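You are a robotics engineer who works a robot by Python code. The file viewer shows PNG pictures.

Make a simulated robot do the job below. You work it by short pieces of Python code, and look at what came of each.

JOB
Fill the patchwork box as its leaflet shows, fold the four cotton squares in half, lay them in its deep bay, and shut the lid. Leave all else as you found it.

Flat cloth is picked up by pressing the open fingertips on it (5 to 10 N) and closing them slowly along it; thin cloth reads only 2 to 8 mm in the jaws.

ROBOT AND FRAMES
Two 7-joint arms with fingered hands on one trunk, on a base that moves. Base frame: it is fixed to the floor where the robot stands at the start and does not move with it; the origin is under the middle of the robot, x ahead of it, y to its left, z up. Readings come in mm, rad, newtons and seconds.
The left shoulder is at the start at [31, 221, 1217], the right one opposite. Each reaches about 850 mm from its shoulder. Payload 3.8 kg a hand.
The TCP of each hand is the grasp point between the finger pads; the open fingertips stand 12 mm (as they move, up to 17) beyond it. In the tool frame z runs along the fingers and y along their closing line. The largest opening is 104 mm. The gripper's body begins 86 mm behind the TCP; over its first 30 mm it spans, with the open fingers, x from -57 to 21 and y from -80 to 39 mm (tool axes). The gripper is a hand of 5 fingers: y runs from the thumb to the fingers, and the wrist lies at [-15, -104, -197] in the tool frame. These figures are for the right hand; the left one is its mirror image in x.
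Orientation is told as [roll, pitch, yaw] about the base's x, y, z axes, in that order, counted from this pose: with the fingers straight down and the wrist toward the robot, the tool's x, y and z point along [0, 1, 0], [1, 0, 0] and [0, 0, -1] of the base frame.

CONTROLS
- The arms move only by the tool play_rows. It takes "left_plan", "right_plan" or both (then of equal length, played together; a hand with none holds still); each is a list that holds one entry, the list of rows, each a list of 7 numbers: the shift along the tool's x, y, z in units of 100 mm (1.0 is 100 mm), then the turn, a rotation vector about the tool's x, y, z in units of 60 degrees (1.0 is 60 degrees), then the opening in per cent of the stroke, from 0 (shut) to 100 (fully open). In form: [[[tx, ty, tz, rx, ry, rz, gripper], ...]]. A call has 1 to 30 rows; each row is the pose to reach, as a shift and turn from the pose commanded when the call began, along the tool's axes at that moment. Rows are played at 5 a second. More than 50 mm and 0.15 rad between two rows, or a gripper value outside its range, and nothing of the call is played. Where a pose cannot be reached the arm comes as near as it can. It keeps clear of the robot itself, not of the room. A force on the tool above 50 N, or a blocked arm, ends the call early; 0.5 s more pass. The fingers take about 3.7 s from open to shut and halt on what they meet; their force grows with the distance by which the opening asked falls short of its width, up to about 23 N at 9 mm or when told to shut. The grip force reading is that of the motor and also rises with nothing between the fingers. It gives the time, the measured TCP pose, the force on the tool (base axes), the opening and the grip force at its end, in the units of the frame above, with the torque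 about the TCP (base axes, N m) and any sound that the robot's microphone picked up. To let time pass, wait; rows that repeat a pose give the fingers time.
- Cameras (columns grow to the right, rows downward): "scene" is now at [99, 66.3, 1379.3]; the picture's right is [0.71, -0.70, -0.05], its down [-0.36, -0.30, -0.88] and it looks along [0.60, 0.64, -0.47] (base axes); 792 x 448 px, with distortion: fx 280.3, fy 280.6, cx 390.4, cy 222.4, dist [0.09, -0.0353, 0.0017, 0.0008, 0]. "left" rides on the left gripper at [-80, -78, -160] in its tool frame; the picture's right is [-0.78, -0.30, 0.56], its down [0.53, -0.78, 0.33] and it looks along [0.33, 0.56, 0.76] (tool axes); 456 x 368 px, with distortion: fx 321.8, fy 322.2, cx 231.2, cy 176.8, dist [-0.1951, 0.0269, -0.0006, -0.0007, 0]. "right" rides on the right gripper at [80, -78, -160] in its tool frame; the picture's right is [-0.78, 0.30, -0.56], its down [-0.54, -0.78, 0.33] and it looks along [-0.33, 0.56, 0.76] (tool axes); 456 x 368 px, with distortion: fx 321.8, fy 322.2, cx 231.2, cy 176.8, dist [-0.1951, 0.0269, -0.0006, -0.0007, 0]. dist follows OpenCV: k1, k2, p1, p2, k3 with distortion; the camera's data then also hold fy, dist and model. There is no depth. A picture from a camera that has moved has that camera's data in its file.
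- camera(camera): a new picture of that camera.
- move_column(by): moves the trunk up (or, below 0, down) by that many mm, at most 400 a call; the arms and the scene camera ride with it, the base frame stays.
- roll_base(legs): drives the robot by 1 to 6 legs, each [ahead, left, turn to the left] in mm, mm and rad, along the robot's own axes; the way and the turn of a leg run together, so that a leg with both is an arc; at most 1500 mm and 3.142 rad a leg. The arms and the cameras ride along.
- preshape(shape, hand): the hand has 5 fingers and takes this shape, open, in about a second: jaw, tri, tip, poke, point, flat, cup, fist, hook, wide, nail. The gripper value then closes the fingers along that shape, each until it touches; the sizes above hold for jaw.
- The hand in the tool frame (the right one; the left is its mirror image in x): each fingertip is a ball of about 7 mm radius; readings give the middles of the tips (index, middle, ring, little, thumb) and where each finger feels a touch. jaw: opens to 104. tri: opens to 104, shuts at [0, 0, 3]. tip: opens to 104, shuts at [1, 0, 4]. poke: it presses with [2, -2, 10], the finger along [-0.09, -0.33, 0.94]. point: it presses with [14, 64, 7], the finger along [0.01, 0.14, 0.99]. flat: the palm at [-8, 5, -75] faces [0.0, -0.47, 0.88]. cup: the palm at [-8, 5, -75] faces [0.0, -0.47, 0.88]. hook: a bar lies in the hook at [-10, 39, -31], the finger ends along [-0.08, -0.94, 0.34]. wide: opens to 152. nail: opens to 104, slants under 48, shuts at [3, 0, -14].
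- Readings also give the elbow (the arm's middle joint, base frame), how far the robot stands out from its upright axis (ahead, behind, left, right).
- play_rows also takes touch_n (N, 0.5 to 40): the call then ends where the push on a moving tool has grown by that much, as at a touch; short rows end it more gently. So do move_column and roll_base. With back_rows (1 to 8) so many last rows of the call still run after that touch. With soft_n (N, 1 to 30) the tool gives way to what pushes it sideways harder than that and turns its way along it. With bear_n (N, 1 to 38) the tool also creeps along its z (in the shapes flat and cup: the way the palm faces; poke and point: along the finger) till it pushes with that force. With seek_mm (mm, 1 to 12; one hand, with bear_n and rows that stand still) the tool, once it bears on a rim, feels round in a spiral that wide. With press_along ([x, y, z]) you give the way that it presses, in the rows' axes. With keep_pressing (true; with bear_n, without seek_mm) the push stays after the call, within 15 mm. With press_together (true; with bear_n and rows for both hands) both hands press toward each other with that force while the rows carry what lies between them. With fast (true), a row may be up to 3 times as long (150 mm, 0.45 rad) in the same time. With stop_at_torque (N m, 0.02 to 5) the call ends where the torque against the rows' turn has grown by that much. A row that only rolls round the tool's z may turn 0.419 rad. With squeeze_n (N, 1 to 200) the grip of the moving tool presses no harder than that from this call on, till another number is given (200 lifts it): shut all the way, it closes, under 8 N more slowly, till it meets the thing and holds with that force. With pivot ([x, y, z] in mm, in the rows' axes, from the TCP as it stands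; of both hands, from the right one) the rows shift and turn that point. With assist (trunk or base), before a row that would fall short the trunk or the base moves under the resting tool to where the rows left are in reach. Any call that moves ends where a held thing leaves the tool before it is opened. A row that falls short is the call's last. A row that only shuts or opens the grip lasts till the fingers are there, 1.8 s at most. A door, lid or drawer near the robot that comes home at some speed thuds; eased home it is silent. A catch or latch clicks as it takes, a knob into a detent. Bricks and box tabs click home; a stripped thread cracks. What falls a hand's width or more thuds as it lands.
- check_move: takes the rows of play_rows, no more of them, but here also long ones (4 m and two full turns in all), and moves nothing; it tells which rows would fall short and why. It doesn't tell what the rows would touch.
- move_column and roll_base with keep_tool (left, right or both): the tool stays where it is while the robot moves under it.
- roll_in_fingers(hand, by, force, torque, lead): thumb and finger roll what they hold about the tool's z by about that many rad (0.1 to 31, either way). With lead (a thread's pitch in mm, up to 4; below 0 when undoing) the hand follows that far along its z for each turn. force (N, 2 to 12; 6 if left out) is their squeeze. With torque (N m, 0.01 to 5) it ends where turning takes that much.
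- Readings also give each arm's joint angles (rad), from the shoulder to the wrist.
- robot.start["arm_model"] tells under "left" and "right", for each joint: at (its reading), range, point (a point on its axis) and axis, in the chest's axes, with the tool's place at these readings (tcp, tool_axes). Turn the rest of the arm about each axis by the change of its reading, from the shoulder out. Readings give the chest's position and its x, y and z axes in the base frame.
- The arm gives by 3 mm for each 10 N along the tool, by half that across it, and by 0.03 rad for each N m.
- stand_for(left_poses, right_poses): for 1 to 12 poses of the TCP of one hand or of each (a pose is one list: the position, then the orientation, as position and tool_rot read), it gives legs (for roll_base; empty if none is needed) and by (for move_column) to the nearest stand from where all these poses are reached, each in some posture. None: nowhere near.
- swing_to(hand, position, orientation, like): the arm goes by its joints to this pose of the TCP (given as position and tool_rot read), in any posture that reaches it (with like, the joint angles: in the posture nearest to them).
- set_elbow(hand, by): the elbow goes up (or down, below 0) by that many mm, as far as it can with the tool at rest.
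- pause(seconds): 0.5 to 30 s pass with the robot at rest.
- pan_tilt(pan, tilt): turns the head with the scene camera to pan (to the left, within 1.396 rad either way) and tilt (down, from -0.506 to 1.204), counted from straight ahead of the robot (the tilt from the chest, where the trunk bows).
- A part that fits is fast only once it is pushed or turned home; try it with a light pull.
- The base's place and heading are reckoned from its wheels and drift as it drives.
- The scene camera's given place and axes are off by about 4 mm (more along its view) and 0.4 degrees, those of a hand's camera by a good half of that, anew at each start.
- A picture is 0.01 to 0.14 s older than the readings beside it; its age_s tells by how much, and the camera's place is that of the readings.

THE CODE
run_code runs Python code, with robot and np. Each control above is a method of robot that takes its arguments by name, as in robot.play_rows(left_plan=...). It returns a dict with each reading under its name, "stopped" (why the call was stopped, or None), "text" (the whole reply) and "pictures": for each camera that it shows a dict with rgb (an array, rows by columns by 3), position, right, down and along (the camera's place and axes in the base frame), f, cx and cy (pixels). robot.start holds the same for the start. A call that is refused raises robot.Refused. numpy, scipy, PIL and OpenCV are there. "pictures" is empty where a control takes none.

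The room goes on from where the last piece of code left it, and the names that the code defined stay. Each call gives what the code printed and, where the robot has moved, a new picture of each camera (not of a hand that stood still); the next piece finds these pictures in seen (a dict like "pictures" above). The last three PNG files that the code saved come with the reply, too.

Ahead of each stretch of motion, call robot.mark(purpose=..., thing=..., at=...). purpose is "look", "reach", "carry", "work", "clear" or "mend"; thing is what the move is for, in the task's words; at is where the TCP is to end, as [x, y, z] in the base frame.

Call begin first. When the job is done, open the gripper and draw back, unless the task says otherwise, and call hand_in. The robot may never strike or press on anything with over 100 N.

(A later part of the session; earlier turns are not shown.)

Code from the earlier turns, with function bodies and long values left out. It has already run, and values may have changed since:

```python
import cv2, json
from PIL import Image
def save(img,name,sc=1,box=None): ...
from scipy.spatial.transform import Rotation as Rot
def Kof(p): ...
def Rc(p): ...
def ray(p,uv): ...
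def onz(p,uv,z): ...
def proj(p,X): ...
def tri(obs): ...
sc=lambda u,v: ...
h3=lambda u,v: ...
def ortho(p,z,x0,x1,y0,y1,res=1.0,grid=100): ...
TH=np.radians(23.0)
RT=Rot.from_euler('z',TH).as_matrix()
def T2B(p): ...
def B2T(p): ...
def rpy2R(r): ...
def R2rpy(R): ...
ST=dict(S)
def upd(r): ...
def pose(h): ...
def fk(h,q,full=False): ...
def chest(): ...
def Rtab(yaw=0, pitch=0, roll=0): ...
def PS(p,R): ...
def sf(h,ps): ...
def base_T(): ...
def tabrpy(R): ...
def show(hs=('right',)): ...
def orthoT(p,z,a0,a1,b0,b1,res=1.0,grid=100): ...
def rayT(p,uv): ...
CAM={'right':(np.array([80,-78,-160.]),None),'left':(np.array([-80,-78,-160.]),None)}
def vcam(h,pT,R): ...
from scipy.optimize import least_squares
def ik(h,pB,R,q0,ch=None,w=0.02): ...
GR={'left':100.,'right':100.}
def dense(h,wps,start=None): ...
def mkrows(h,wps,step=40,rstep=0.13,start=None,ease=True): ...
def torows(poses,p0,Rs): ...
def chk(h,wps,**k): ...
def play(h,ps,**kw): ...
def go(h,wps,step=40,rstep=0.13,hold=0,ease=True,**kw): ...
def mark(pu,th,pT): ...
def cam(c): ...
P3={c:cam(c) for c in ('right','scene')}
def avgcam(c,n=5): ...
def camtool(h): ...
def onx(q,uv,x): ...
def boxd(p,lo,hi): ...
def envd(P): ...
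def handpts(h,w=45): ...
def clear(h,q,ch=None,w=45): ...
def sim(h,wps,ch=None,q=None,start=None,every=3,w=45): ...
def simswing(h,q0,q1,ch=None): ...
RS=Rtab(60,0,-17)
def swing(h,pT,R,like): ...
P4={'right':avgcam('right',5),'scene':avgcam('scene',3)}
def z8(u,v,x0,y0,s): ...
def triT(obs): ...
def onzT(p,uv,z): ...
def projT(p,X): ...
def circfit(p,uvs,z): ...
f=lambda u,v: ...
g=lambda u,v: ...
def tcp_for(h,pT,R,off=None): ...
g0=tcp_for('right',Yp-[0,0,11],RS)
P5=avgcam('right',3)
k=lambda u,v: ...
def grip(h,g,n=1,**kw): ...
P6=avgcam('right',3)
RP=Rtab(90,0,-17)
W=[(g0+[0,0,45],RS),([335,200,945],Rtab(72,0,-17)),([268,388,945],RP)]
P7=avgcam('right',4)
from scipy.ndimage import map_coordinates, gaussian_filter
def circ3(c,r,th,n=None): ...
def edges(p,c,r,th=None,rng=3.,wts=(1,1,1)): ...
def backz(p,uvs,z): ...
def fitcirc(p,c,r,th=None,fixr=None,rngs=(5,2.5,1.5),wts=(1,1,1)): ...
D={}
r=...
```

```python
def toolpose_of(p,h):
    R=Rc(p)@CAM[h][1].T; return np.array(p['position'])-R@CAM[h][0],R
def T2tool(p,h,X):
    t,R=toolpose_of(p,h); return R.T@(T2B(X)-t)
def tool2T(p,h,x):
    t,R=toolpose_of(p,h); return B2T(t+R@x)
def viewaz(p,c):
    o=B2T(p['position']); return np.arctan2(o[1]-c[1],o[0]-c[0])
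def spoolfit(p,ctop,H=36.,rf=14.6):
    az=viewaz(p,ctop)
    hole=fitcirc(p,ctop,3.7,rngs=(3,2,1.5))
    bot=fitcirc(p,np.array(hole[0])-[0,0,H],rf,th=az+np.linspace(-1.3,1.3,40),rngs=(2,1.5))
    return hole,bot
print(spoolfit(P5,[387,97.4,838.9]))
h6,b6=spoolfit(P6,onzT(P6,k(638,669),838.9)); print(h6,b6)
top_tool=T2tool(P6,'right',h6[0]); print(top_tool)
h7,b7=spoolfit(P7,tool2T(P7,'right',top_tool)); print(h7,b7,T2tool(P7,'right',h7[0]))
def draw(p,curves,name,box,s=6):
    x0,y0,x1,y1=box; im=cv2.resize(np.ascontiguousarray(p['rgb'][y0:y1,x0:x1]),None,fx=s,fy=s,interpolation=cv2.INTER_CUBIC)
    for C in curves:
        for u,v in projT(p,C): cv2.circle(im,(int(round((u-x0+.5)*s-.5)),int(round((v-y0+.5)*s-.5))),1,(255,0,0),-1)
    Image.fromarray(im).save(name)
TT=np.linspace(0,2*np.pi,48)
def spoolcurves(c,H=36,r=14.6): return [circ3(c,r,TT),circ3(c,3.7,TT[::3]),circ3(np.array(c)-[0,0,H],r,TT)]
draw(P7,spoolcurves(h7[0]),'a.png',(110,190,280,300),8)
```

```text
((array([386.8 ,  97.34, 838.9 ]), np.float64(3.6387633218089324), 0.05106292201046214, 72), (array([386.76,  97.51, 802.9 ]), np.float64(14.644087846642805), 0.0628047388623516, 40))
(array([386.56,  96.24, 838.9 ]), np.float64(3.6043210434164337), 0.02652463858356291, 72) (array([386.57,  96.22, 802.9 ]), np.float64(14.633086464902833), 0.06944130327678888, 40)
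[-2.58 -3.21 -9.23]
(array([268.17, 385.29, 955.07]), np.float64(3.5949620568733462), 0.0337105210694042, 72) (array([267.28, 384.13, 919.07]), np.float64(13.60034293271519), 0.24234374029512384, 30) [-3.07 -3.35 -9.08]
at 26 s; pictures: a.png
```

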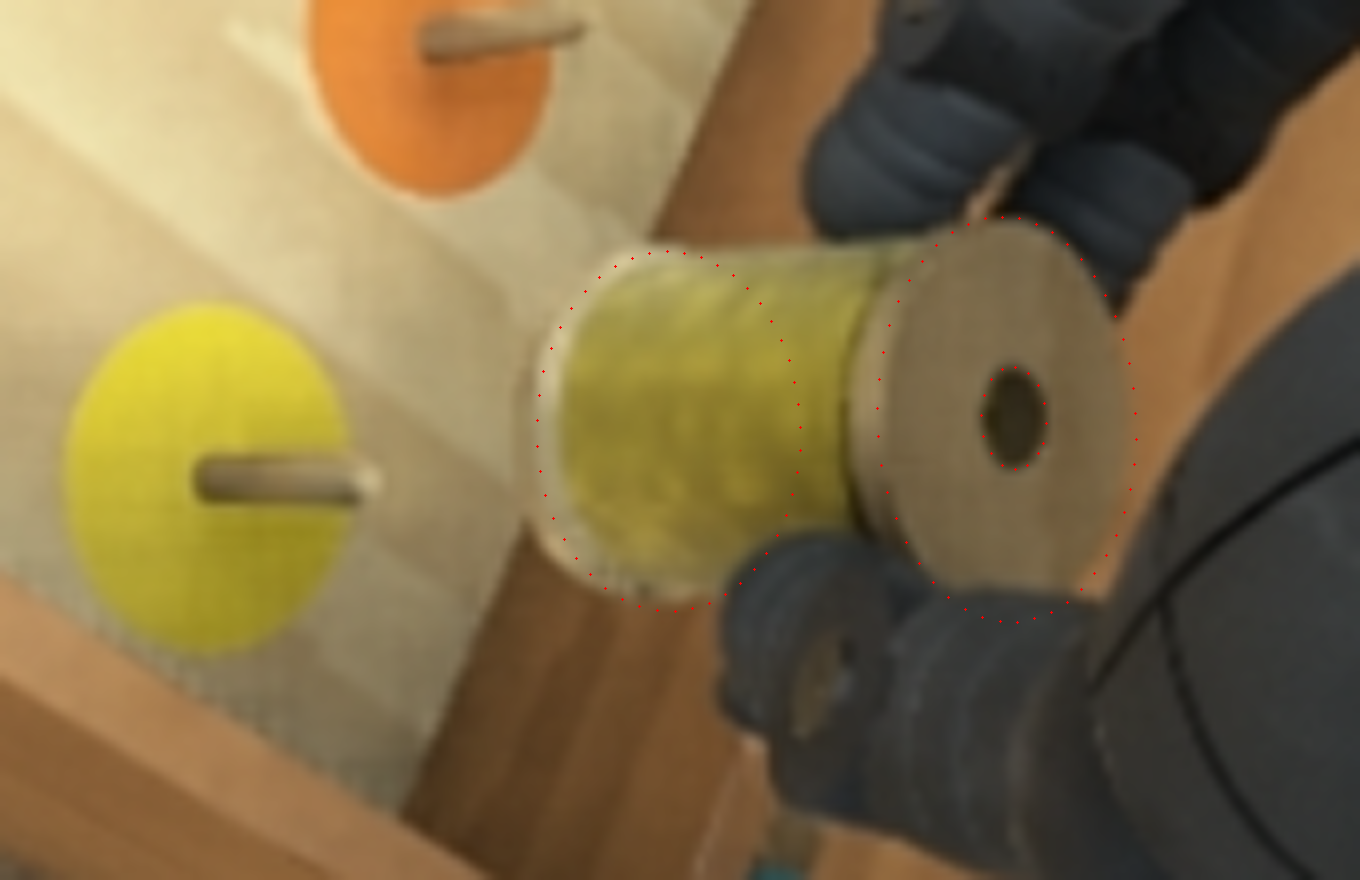

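```python
bot_tool=T2tool(P7,'right',h7[0]-[0.3,0,36])
t1=tcp_for('right',[278,386.5,872],RP,bot_tool); print(t1)
mark('carry','yellow spool',t1-[0,0,25])
go('right',[(t1,RP)],step=20); show()
P8=avgcam('right',4)
for k_ in ('yellow','purple','blue','orange'):
    try:
        c,r,e,n=fitcirc(P8,D[k_],18); print(k_,c,round(r,2),round(e,2),n,triT([(P7,projT(P7,D[k_])[0]),(P8,projT(P8,c)[0])]))
    except Exception as ex: print(ex)
h8,b8=spoolfit(P8,tool2T(P8,'right',T2tool(P7,'right',h7[0]))); print(h8,b8)
draw(P8,spoolcurves(h8[0])+[circ3(D['yellow'],18,TT)],'a.png',(110,190,280,300),8)
```

```text
[277.98 389.75 898.42]
stopped: None | t 27.2 | base (array([-297.98,  281.29]), np.float64(36.6)) | chest [-302.36  275.33 1220.4 ] | travel [-291.0, 165.0]
right [278.78 389.32 898.  ] ypr [ 90.1    0.06 -16.9 ] w 19.6 gf 7.6 F [0.3 0.2 0. ] elbow [ 107.89  -14.29 1137.  ] q [0.958, 1.154, -1.119, 1.819, 1.222, -0.759, -0.393]
yellow [278.62 386.95 837.  ] 17.97 0.14 68 (array([274.11, 384.3 , 843.89]), [0.1, 0.1])
purple [206.58 388.06 837.  ] 18.21 0.12 70 (array([204.37, 385.48, 843.51]), [0.5, 0.5])
blue [206.93 446.26 837.  ] 18.11 0.06 72 (array([206.25, 445.77, 837.64]), [0.5, 0.5])
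orange [278.76 444.52 837.  ] 17.85 0.17 71 (array([278.02, 444.1 , 837.75]), [0.3, 0.3])
(array([279.72, 386.38, 907.59]), np.float64(3.6140040480147086), 0.04172900634106291, 72) (array([279.65, 386.84, 871.59]), np.float64(15.104009957586344), 0.11519529310952414, 35)
at 27 s; pictures: scene, right, a.png
```

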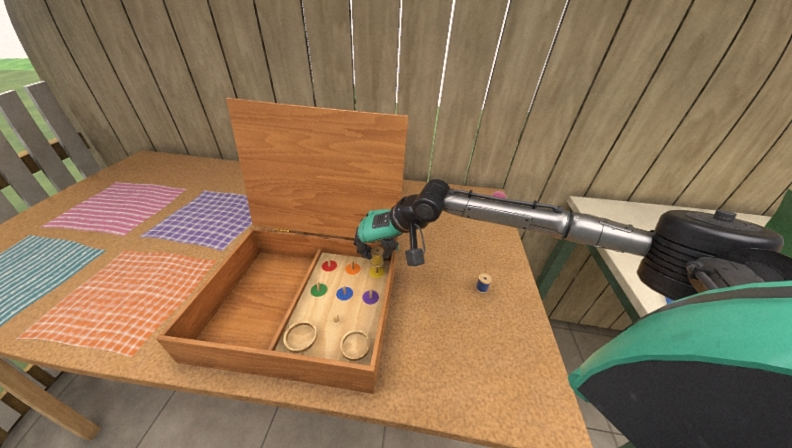

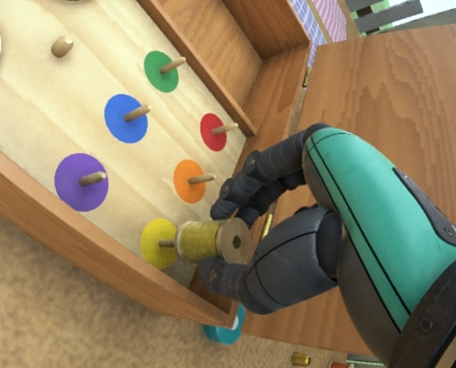

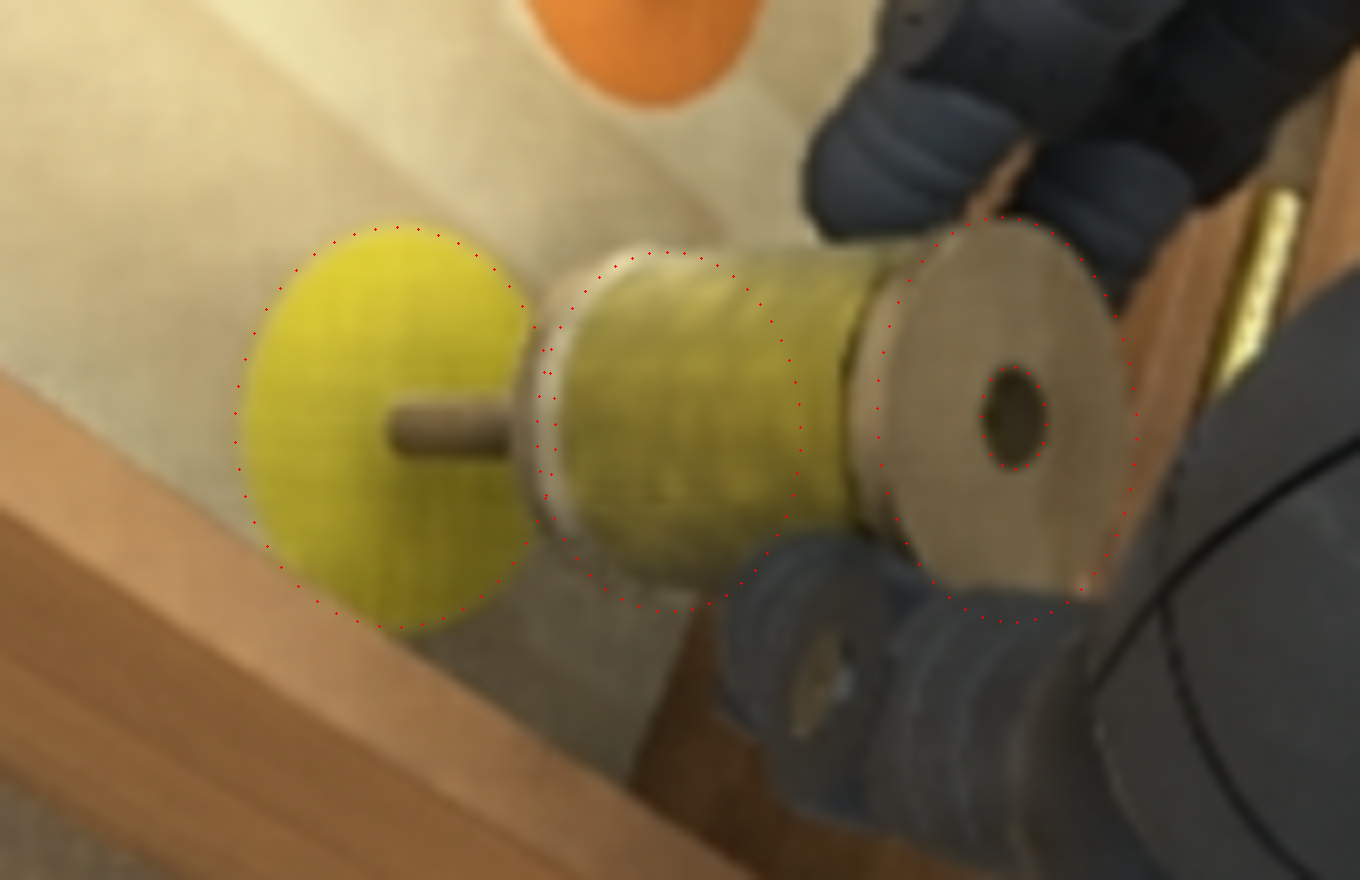

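```python
def cur(h): 
    p,R=pose(h); return B2T(p),R
p,R=cur('right'); t=p+[-1.0,0,0]
mark('carry','yellow spool',t-[0,0,22])
ps=[(T2B(t-[0,0,dz]),R,0) for dz in (0.5,4,9,15,22)]
r=play('right',ps,touch_n=3); show()
P9=cam('right'); save(P9['rgb'],'a.png',6,(110,170,300,330))
```

```text
stopped: None | t 28.7 | base (array([-297.98,  281.29]), np.float64(36.6)) | chest [-302.23  275.38 1220.4 ] | travel [-291.0, 165.0]
right [277.57 390.05 876.1 ] ypr [ 90.1    0.11 -17.02] w 19.6 gf 7.5 F [0.62 0.17 0.1 ] elbow [ 106.7   -11.72 1130.1 ] q [0.925, 1.134, -1.134, 1.792, 1.19, -0.716, -0.393]
at 29 s; pictures: scene, right, a.png
```

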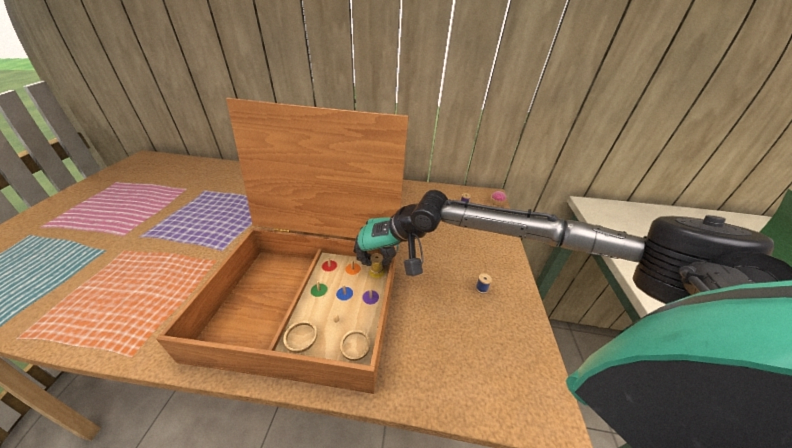

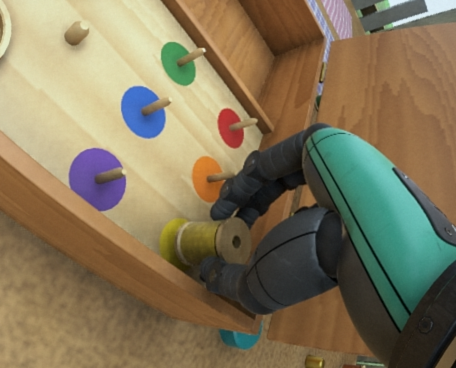

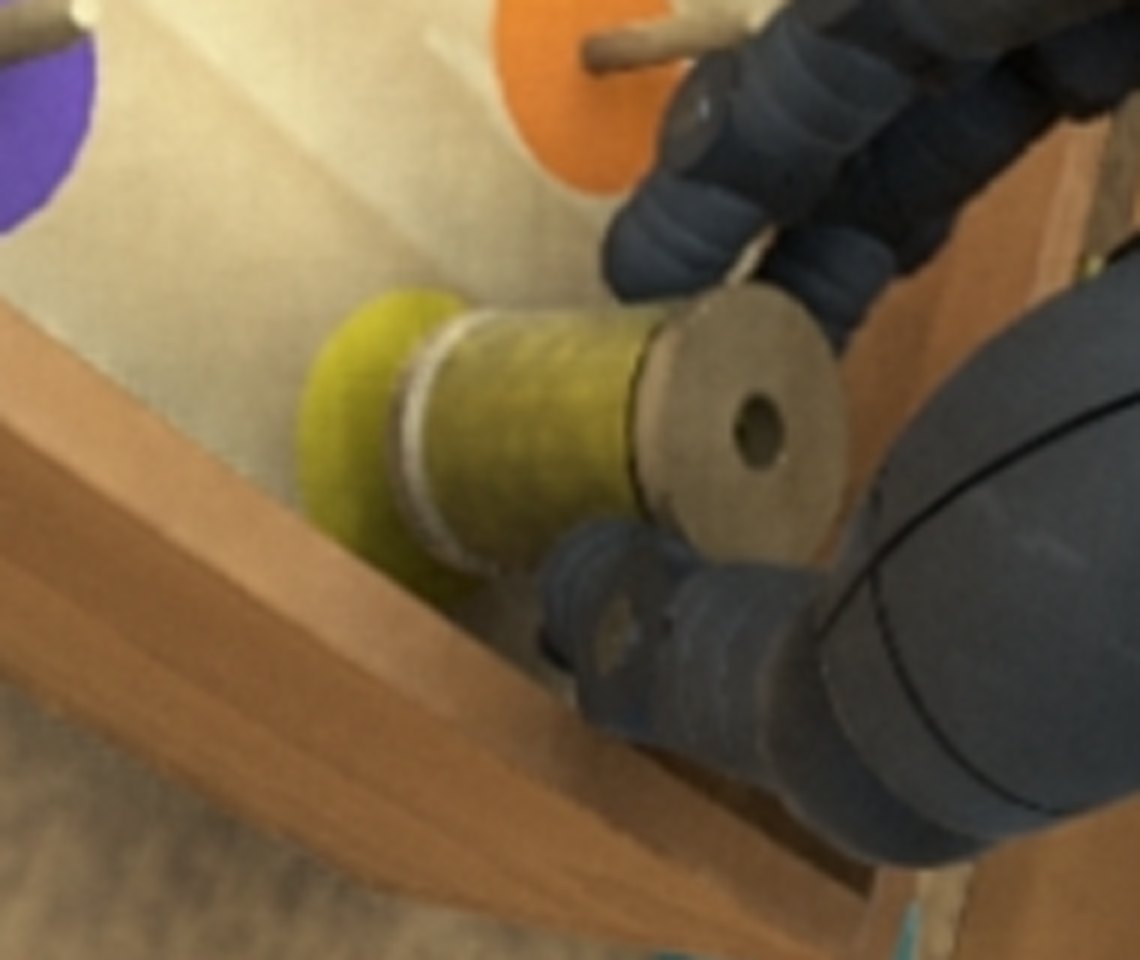

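```python
p,R=cur('right')
mark('clear','yellow spool',[262,385,945])
grip('right',28)
go('right',[(p+[-2,1,25],R,28),([262,385,950],R,40)],step=30); show()
P10=avgcam('right',2); save(P10['rgb'],'a.png',3)
RO=Rtab(50,0,-17)
for pp in ([735,390,829],[535,584,829],[590,378,815],[667,150,829],[700,38,820]):
  for o in ((45,0,-17),(45,-8,-17),(80,0,-17)):
    print(pp,o,sf('right',[PS(pp,Rtab(*o))]))
```

```text
stopped: None | t 31.3 | base (array([-297.98,  281.29]), np.float64(36.6)) | chest [-302.32  275.42 1220.4 ] | travel [-291.0, 165.0]
right [261.53 383.5  949.2 ] ypr [ 90.1    0.11 -17.02] w 42.4 gf 0.0 F [ 0.09 -0.04  0.2 ] elbow [ 104.79  -29.27 1154.9 ] q [0.998, 1.225, -1.056, 1.95, 1.255, -0.859, -0.333]
[735, 390, 829] (45, 0, -17) (array([-177.63,  370.82]), 67, -100.0)
[735, 390, 829] (45, -8, -17) (array([-177.63,  370.82]), 67, -100.0)
[735, 390, 829] (80, 0, -17) (array([1246.77,  215.22]), -53, 0.0)
[535, 584, 829] (45, 0, -17) (array([-222.39,  431.  ]), 37, -200.0)
[535, 584, 829] (45, -8, -17) (array([-222.39,  431.  ]), 37, -200.0)
[535, 584, 829] (80, 0, -17) (array([-177.63,  370.82]), 52, -100.0)
[590, 378, 815] (45, 0, -17) (array([-177.63,  370.82]), 37, -100.0)
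[590, 378, 815] (45, -8, -17) (array([-237.8 ,  326.05]), 37, -200.0)
[590, 378, 815] (80, 0, -17) (array([-177.63,  370.82]), 52, -100.0)
[667, 150, 829] (45, 0, -17) (array([-177.63,  370.82]), 52, -100.0)
[667, 150, 829] (45, -8, -17) (array([-177.63,  370.82]), 52, -100.0)
[667, 150, 829] (80, 0, -17) (array([1246.77,  215.22]), -53, -100.0)
[700, 38, 820] (45, 0, -17) (array([1231.36,  110.28]), -53, -100.0)
[700, 38, 820] (45, -8, -17) (array([-209.92, -214.06]), 67, -200.0)
[700, 38, 820] (80, 0, -17) (array([1231.36,  110.28]), -53, 0.0)
at 31 s; pictures: scene, right, a.png
```

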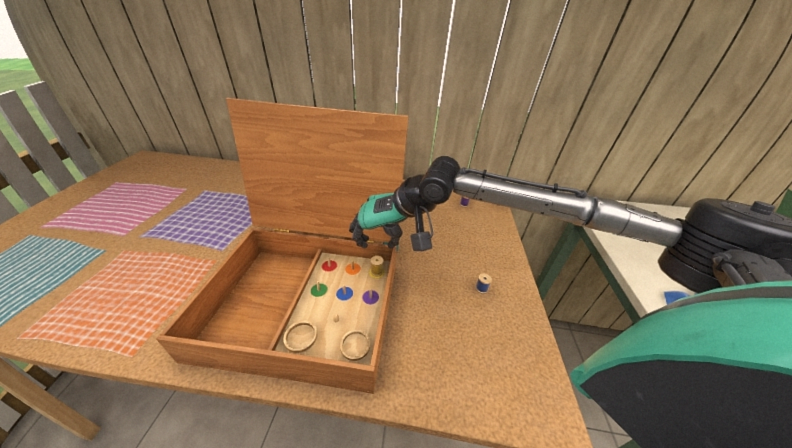

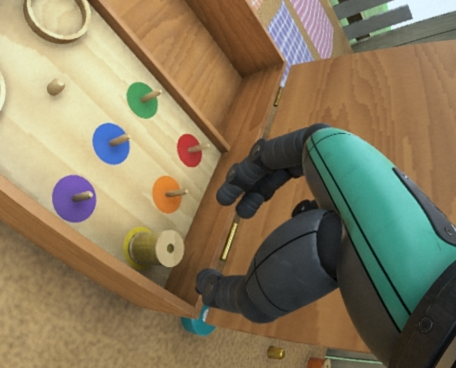

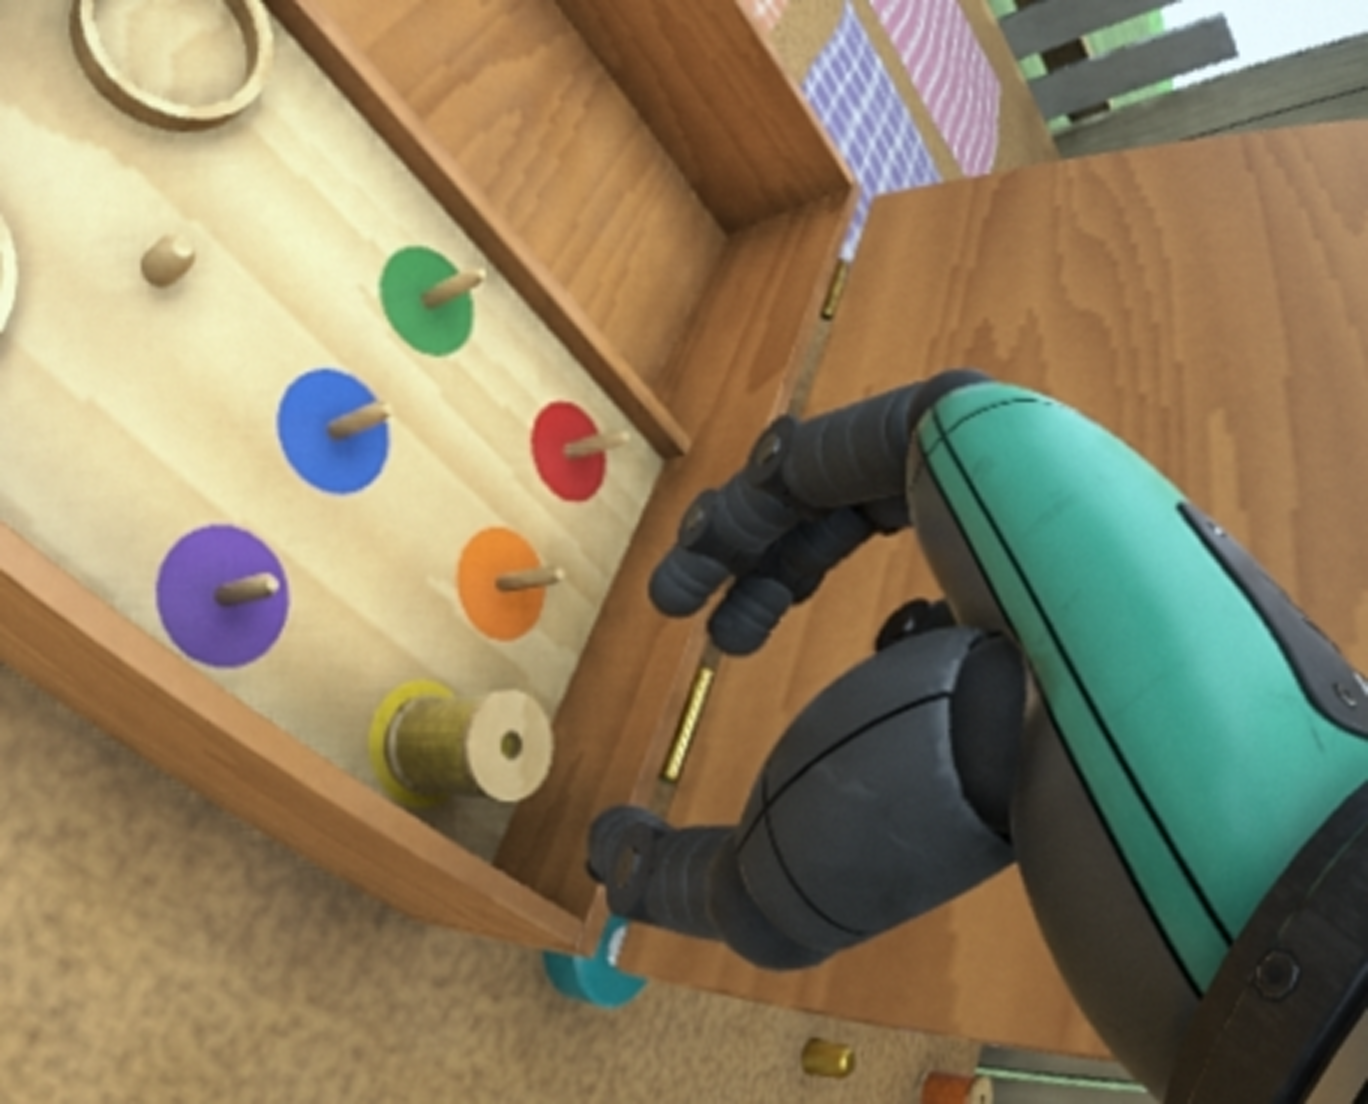

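```python
W=[([275,290,965],Rtab(75,0,-17),48),([390,215,965],Rtab(55,0,-17),48)]
sim('right',W)
mark('reach','orange spool',[735,390,829])
go('right',W); show()
def chinfo():
    x,y,th=ST['robot x, y, heading']; Rb=Rot.from_euler('z',th).as_matrix(); c,Rch=chest()
    return Rb.T@(c-[x,y,0]),Rot.from_matrix(Rb.T@Rch).as_rotvec(),ST['trunk travel left (down, up)']
print(chinfo())
r=upd(robot.move_column(by=-150,keep_tool='right')); show(('right','left')); print(chinfo(),ST['stands out'])
```

```text
0 [262. 362. 954.] e0 el [  96.  -47. 1166.] ((102, 'lid'), (47, 'lid', 10)) [0.98, 1.3, -1.05, 2.0, 1.24, -0.84, -0.28]
3 [302. 255. 965.] e0 el [  53. -101. 1218.] ((147, 'lid'), (46, 'lid', 6)) [0.92, 1.6, -1.04, 2.07, 1.2, -0.74, -0.01]
6 [390. 215. 965.] e0 el [  71.  -84. 1199.] ((138, 'lid'), (85, 'lid', 13)) [0.95, 1.49, -1.01, 1.77, 1.21, -0.8, -0.02]
stopped: None | t 33.2 | base (array([-297.98,  281.29]), np.float64(36.6)) | chest [-302.23  275.38 1220.4 ] | travel [-291.0, 165.0]
right [390.26 214.57 965.3 ] ypr [ 54.92  -0.11 -16.62] w 48.9 gf 0.1 F [0.04 0.09 0.2 ] elbow [  69.84  -83.97 1198.  ] q [0.923, 1.489, -0.979, 1.766, 1.22, -0.799, -0.033]
(array([  -6.94,   -2.21, 1220.4 ]), array([ 0.  ,  0.07, -0.  ]), [-291.0, 165.0])
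stopped: None | t 36.0 | base (array([-297.98,  281.29]), np.float64(36.6)) | chest [-259.95  306.65 1062.1 ] | travel [-141.0, 315.0]
right [389.89 214.73 966.6 ] ypr [ 55.09  -0.17 -16.67] w 48.9 gf 0.0 F [ 0.18 -0.08  0.1 ] elbow [  79.37  -81.49 1075.  ] q [1.29, 1.667, -0.75, 1.911, 1.492, -1.15, -0.122]
left [-248.08  870.53 1059.2 ] ypr [36.19 -0.11  0.29] w 103.6 gf 0.0 F [-0.09  0.04 -0.2 ] elbow [-489.72  757.57  968.9 ] q [0.51, 1.185, 0.749, 2.049, 1.381, -2.011, 0.216]
(array([  45.65,   -2.35, 1062.1 ]), array([ 0.  ,  0.26, -0.  ]), [-141.0, 315.0]) [580.0, 360.0, 560.0, 580.0]
at 36 s; pictures: scene, right, left
```

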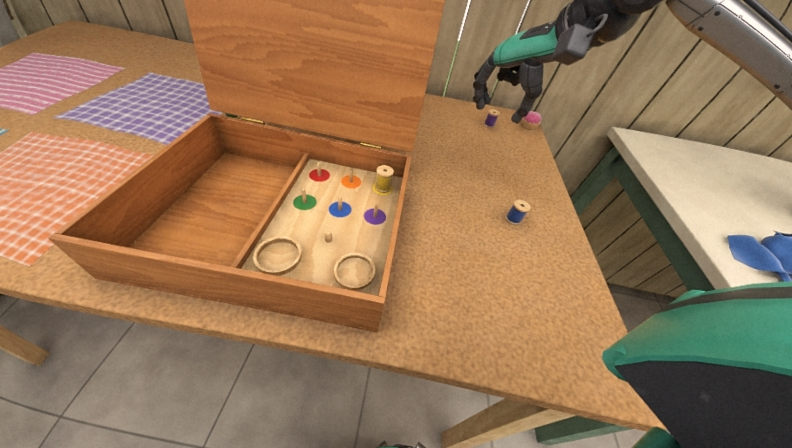

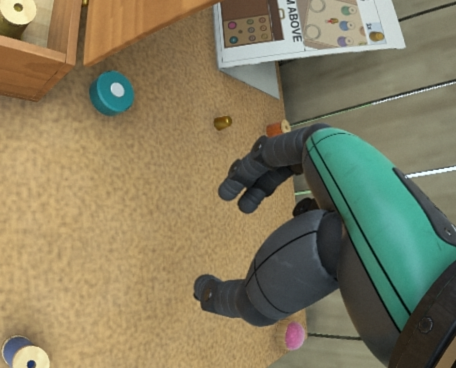

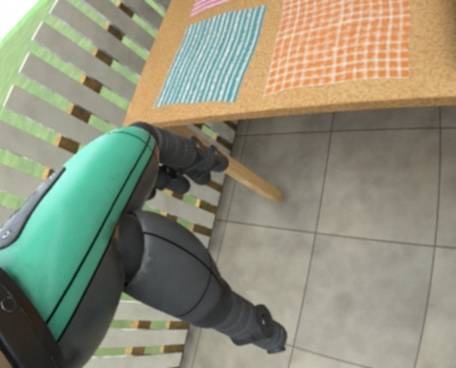

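```python
P11={'right':avgcam('right',4),'scene':avgcam('scene',3)}
save(P11['right']['rgb'],'a.png',5,(70,20,320,170))
save(P5['rgb'],'b.png',8,(280,10,380,100))
save(P4['right']['rgb'],'c.png',8,(230,30,330,120))
```

```text
at 36 s; pictures: a.png, b.png, c.png
```

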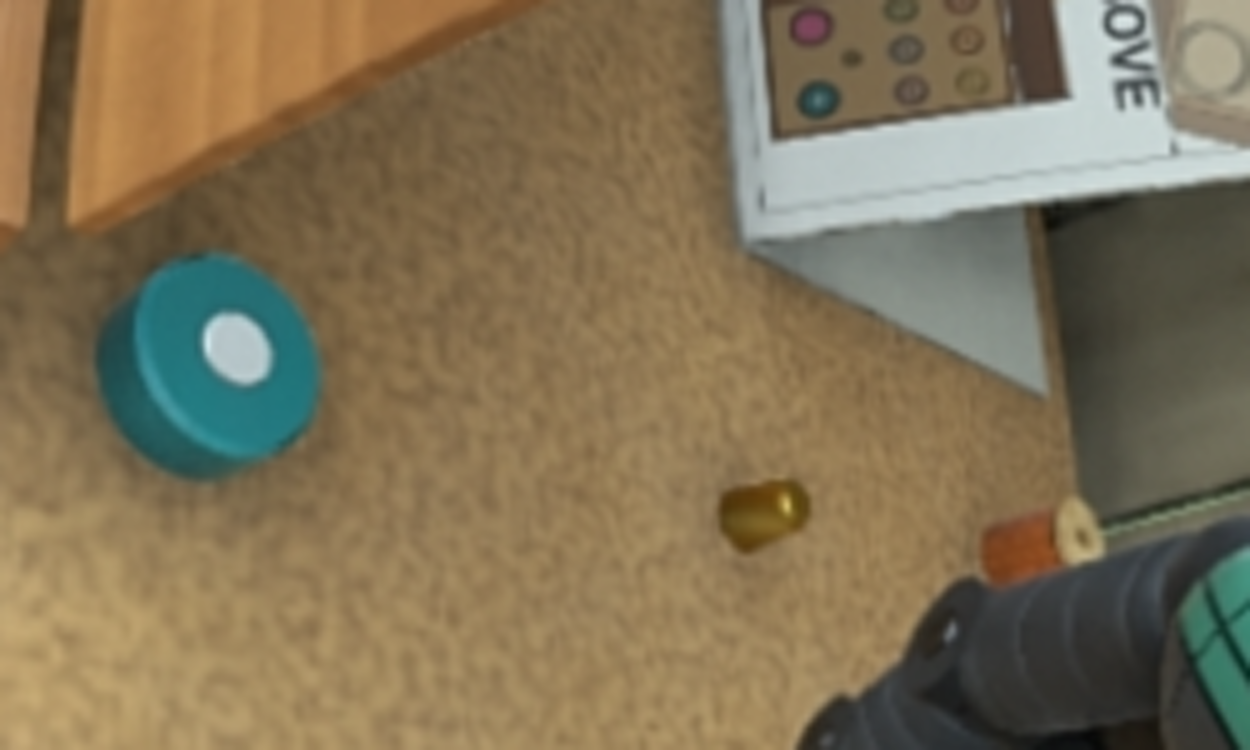

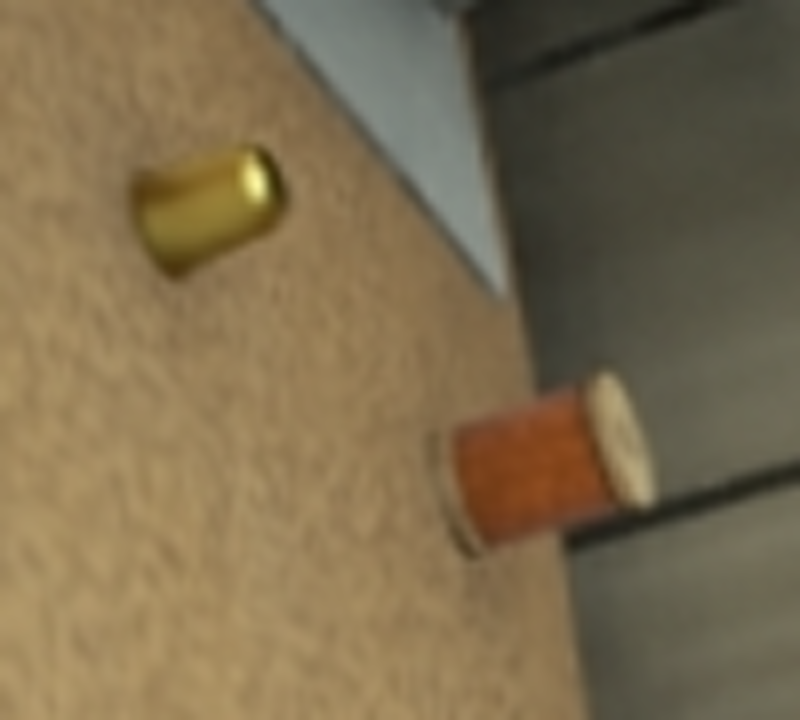

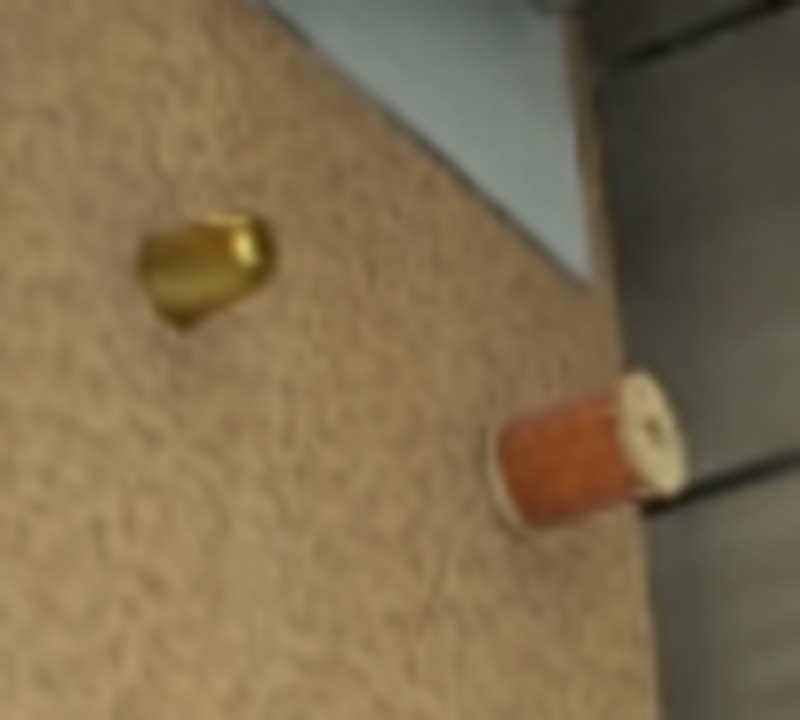

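```python
np.set_printoptions(precision=1)
A=lambda u,v:z8(u,v,70,20,5); B=lambda u,v:z8(u,v,280,10,8); C=lambda u,v:z8(u,v,230,30,8)
p11=P11['right']
print('orange',triT([(p11,A(1082,537)),(P5,B(627,440)),(P4['right'],C(656,433)),(P3['right'],h3(569,823))]),onzT(p11,A(1082,537),839))
print('thimble base',triT([(p11,A(738,521)),(P5,B(157,228)),(P4['right'],C(165,282))]),onzT(p11,A(738,521),800))
print('tape',[onzT(p11,A(238,348),z) for z in (820,825)], circfit(p11,[A(97,365),A(125,440),A(200,479),A(120,298)],801))
print('leaf',onzT(p11,A(745,248),800),onzT(p11,A(1047,397),800),'table edge',onzT(p11,A(1075,470),800))
print('pin',onzT(p11,(295,335),828))
ZT=800.
def chmodel(a,b,hdg,by):
    x=-7-0.35*by; z=1220+1.055*by; pit=.073-.00125*by
    Rb=Rot.from_euler('z',TH+np.radians(hdg)).as_matrix()
    return T2B([a,b,0])+Rb@np.array([x,-2,z]),Rb@Rot.from_euler('y',pit).as_matrix()
qn=np.array(ST['right_joint angles'])
OR=np.array([734,386,839.])
for (a,b) in [(-180,310),(-200,285),(-230,245)]:
  for hd_ in (37,50,62):
    for by in (-150,-200):
      ch=chmodel(a,b,hd_,by); s=''
      for o in ((45,0,-17),(45,-8,-17),(50,-5,-25)):
        R=Rtab(*o); q,e,er,el,wr=ik('right',T2B(tcp_for('right',OR-[0,0,11],R)),R,qn,ch)
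        s+=' | e%.0f/%.2f q4 %.2f %s'%(e,er,q[3],clear('right',q,ch)[0])
      print(a,b,hd_,by,s)
```

```text
orange (array([744.2, 387.3, 824.3]), [2.1, 4.3, 2.5, 4.9]) [713.4 377.9 839. ]
thimble base (array([596.9, 373. , 790. ]), [3.3, 2.8, 0.5]) [581.5 369.1 800. ]
tape [array([406.6, 369.5, 820. ]), array([403.7, 366.8, 825. ])] (array([406.1, 369.3]), np.float64(22.669674495678354))
leaf [595.9 462.  800. ] [771.5 457.3 800. ] table edge [786. 430. 800.]
pin [690.5  36.6 828. ]
-180 310 37 -150  | e7/0.01 q4 0.11 (23, 'lid') | e0/0.00 q4 0.64 (86, 'lid') | e0/0.00 q4 0.69 (82, 'lid')
-180 310 37 -200  | e0/0.00 q4 0.54 (55, 'lid') | e0/0.00 q4 0.84 (74, 'table') | e0/0.00 q4 0.88 (72, 'table')
-180 310 50 -150  | e0/0.00 q4 0.79 (76, 'lid') | e0/0.00 q4 0.98 (92, 'leaflet') | e0/0.00 q4 1.03 (83, 'leaflet')
-180 310 50 -200  | e0/0.00 q4 0.92 (76, 'leaflet') | e0/0.00 q4 1.10 (84, 'table') | e0/0.00 q4 1.14 (82, 'table')
-180 310 62 -150  | e0/0.00 q4 0.97 (76, 'leaflet') | e0/0.00 q4 1.12 (92, 'leaflet') | e0/0.00 q4 1.17 (83, 'leaflet')
-180 310 62 -200  | e0/0.00 q4 1.04 (69, 'box') | e0/0.00 q4 1.19 (69, 'box') | e0/0.00 q4 1.24 (69, 'box')
-200 285 37 -150  | e33/0.02 q4 0.06 (27, 'lid') | e13/0.01 q4 0.11 (41, 'lid') | e9/0.00 q4 0.08 (29, 'lid')
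-200 285 37 -200  | e16/0.02 q4 0.06 (27, 'lid') | e0/0.00 q4 0.49 (74, 'lid') | e0/0.00 q4 0.56 (73, 'lid')
-200 285 50 -150  | e0/0.00 q4 0.39 (37, 'lid') | e0/0.00 q4 0.75 (91, 'lid') | e0/0.00 q4 0.80 (83, 'leaflet')
-200 285 50 -200  | e0/0.00 q4 0.65 (56, 'lid') | e0/0.00 q4 0.90 (80, 'table') | e0/0.00 q4 0.95 (77, 'table')
-200 285 62 -150  | e0/0.00 q4 0.74 (64, 'lid') | e0/0.00 q4 0.94 (92, 'leaflet') | e0/0.00 q4 0.99 (83, 'leaflet')
-200 285 62 -200  | e0/0.00 q4 0.85 (66, 'lid') | e0/0.00 q4 1.03 (83, 'box') | e0/0.00 q4 1.08 (83, 'box')
-230 245 37 -150  | e75/0.05 q4 0.06 (36, 'lid') | e60/0.02 q4 0.06 (45, 'lid') | e57/0.02 q4 0.06 (36, 'lid')
-230 245 37 -200  | e55/0.05 q4 0.06 (37, 'lid') | e36/0.02 q4 0.06 (46, 'lid') | e32/0.02 q4 0.06 (36, 'lid')
-230 245 50 -150  | e36/0.03 q4 0.31 (46, 'lid') | e17/0.01 q4 0.31 (57, 'lid') | e12/0.01 q4 0.31 (49, 'lid')
-230 245 50 -200  | e21/0.02 q4 0.31 (42, 'lid') | e0/0.00 q4 0.30 (52, 'lid') | e0/0.00 q4 0.45 (57, 'lid')
-230 245 62 -150  | e14/0.02 q4 0.31 (28, 'lid') | e0/0.00 q4 0.50 (62, 'lid') | e0/0.00 q4 0.60 (62, 'lid')
-230 245 62 -200  | e2/0.00 q4 0.19 (7, 'lid') | e0/0.00 q4 0.69 (75, 'lid') | e0/0.00 q4 0.76 (74, 'lid')
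at 36 s; pictures: none, as the robot has not moved
```

```python
def legto(a,b,hdg):
    x,y,th=ST['robot x, y, heading']; t=T2B([a,b,0]); d=Rot.from_euler('z',-th).as_matrix()@(t-[x,y,0]); w=TH+np.radians(hdg)-th
    k=1. if abs(w)<1e-4 else (w/2)/np.tan(w/2)
    return [float(k*d[0]+w/2*d[1]),float(k*d[1]-w/2*d[0]),float(w)]
def chat(a,b,hdg):
    cx,rv,_=chinfo(); Rb=Rot.from_euler('z',TH+np.radians(hdg)).as_matrix()
    return T2B([a,b,0])+Rb@cx,Rb@Rot.from_rotvec(rv).as_matrix()
def simroll(h,q,a,b,hdg):
    (a0,b0),h0=base_T()
    for s in (.25,.5,.75,1):
        ch=chat(a0+(a-a0)*s,b0+(b-b0)*s,h0+(hdg-h0)*s); t,R=fk(h,q); p=ch[1]@t+ch[0]; R=ch[1]@R
        print(s,B2T(p),tabrpy(R),clear(h,q,ch))
    return ch,(p,R)
FAR=(-195,298,52)
W=[([560,125,930],Rtab(30,0,-17),48)]
q=sim('right',W)
ch,st=simroll('right',q,*FAR)
RO=Rtab(45,0,-17)
sim('right',[([718,378,880],RO),([720,380,829],RO)],ch=ch,q=q,start=st); print(legto(*FAR))
```

```text
0 [409. 205. 963.] e0 el [  86.  -77. 1070.] ((143, 'lid'), (101, 'lid', 13)) [1.28, 1.63, -0.75, 1.85, 1.45, -1.16, -0.12]
3 [511. 151. 941.] e0 el [ 129.  -35. 1037.] ((167, 'table'), (124, 'lid', 17)) [1.31, 1.4, -0.73, 1.43, 1.21, -1.22, -0.13]
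5 [560. 125. 930.] e0 el [ 153.    1. 1025.] ((153, 'table'), (117, 'table', 0)) [1.41, 1.24, -0.74, 1.16, 1.06, -1.23, -0.18]
0.25 [594.2 186.5 930. ] [ 33.8  -0.  -17. ] ((153, 'table'), (113, 'lid', 17))
0.5 [624.7 249.1 930. ] [ 37.7  -0.  -17. ] ((140, 'lid'), (102, 'lid', 17))
0.75 [651.2 311.8 930. ] [ 41.5  -0.  -17. ] ((114, 'lid'), (105, 'leaflet', 5))
1 [673.7 374.5 930. ] [ 45.4  -0.  -17. ] ((92, 'lid'), (40, 'leaflet', 5))
0 [688. 375. 921.] e0 el [ 317.  161. 1023.] ((92, 'lid'), (39, 'leaflet', 5)) [1.43, 1.19, -0.74, 1.07, 1.05, -1.2, -0.23]
3 [720. 380. 843.] e0 el [ 320.  194. 1002.] ((84, 'lid'), (29, 'table', 0)) [1.38, 1.06, -0.76, 0.81, 1.04, -1.01, -0.34]
4 [720. 380. 829.] e0 el [319. 195. 998.] ((84, 'lid'), (16, 'table', 0)) [1.36, 1.06, -0.76, 0.8, 1.05, -0.99, -0.34]
[85.60353765059497, -60.17670365948334, 0.2679969389957473]
at 36 s; pictures: none, as the robot has not moved
```

```python
mark('reach','orange spool',[720,380,829])
go('right',[([560,115,930],Rtab(30,0,-17),48)])
r=upd(robot.roll_base(legs=[legto(*FAR)])); show()
P12=avgcam('right',3); save(P12['rgb'],'a.png',3)
```

```text
stopped: None | t 40.0 | base (array([-191.9,  298.3]), np.float64(51.1)) | chest [-165.8  331.7 1062.2] | travel [-142.0, 315.0]
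right [676.2 356.9 929.6] ypr [ 44.8   0.  -17.2] w 48.9 gf 0.1 F [-0.1  0.3 -0.1] elbow [ 310.7  138.5 1025. ] q [1.379, 1.251, -0.707, 1.154, 1.066, -1.223, -0.199]
at 40 s; pictures: scene, right, left, a.png
```

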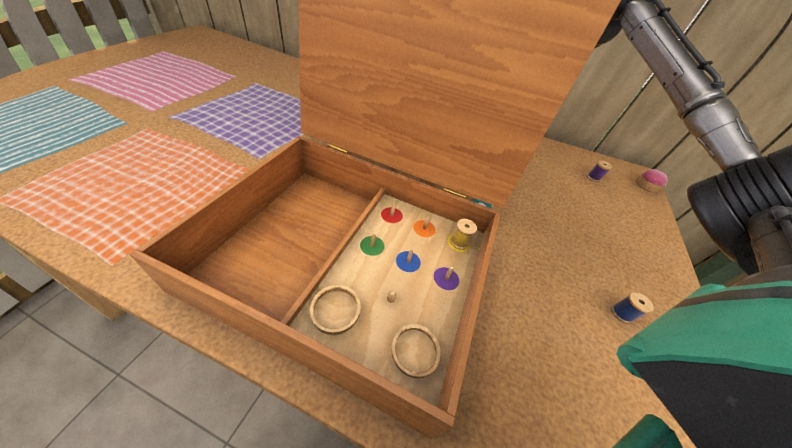

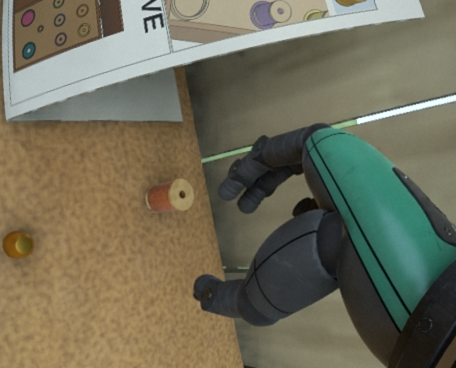

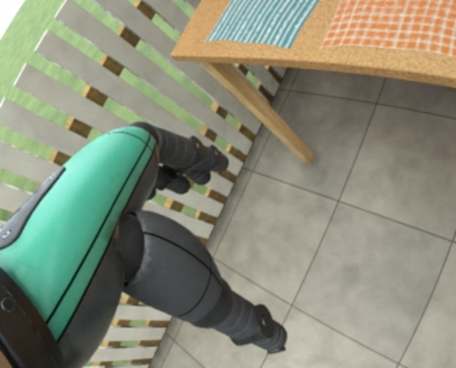

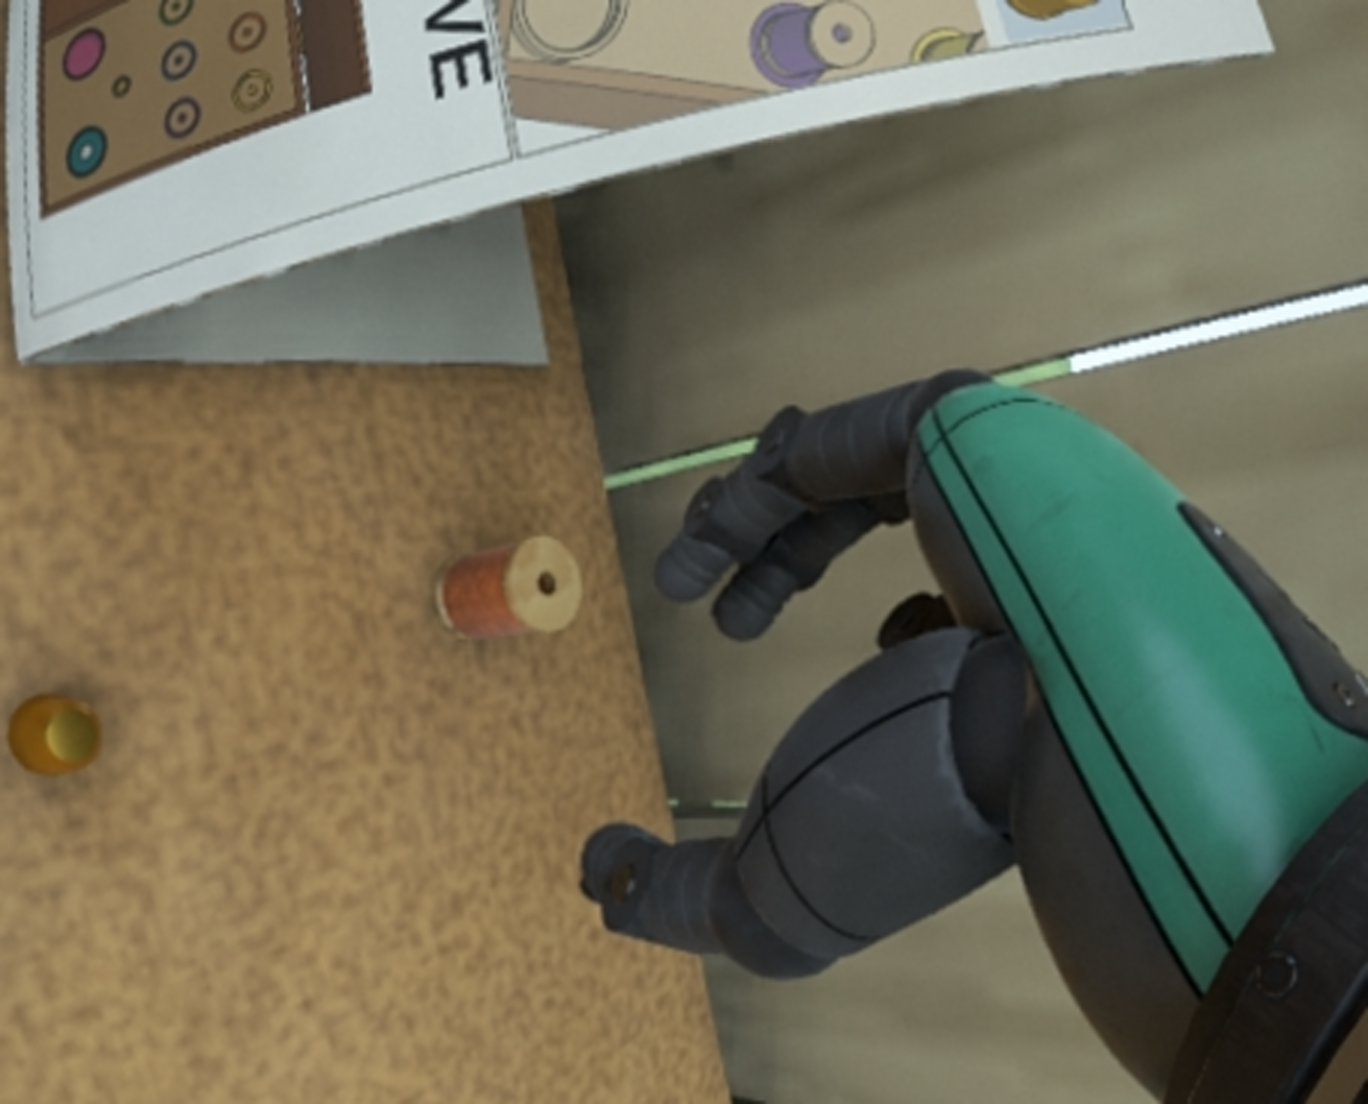

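```python
np.set_printoptions(precision=2)
def locspool(p,uv,z=839.,rf=14.6):
    c=fitcirc(p,onzT(p,uv,z),3.7,rngs=(3,2,1.5))[0]; az=viewaz(p,c)
    t=fitcirc(p,c,rf,th=az+np.pi+np.linspace(-1.7,1.7,60),rngs=(2.5,1.5))
    o=B2T(p['position']); c2=o+(c-o)*rf/t[1]
    return c,round(float(t[1]),2),c2
print(locspool(P4['right'],f(1150,612),838.9)); print(locspool(P5,k(639,658),838.9))
c,r_,c2=locspool(P12,h3(547,583)); print(c,r_,c2)
draw(P12,spoolcurves(c),'a.png',(130,160,220,230),10)
print('thimble',onzT(P12,h3(70,735),823),fitcirc(P12,onzT(P12,h3(50,734),800),10,th=viewaz(P12,[582,369])+np.linspace(-1.7,1.7,40)))
print('leaf',onzT(P12,h3(20,362),800),onzT(P12,h3(547,363),800))
```

```text
(array([386.73,  97.68, 838.9 ]), 14.77, array([384.88,  97.62, 841.37]))
(array([386.8 ,  97.34, 838.9 ]), 14.45, array([388.36,  97.37, 837.61]))
[731.  385.8 839. ] 14.56 [731.53 385.79 838.42]
thimble [593.02 374.65 823.  ] (array([593.26, 374.61, 800.  ]), np.float64(10.010517797262775), 0.08341153727689399, 40)
leaf [601.58 467.54 800.  ] [787.68 465.99 800.  ]
at 40 s; pictures: a.png
```

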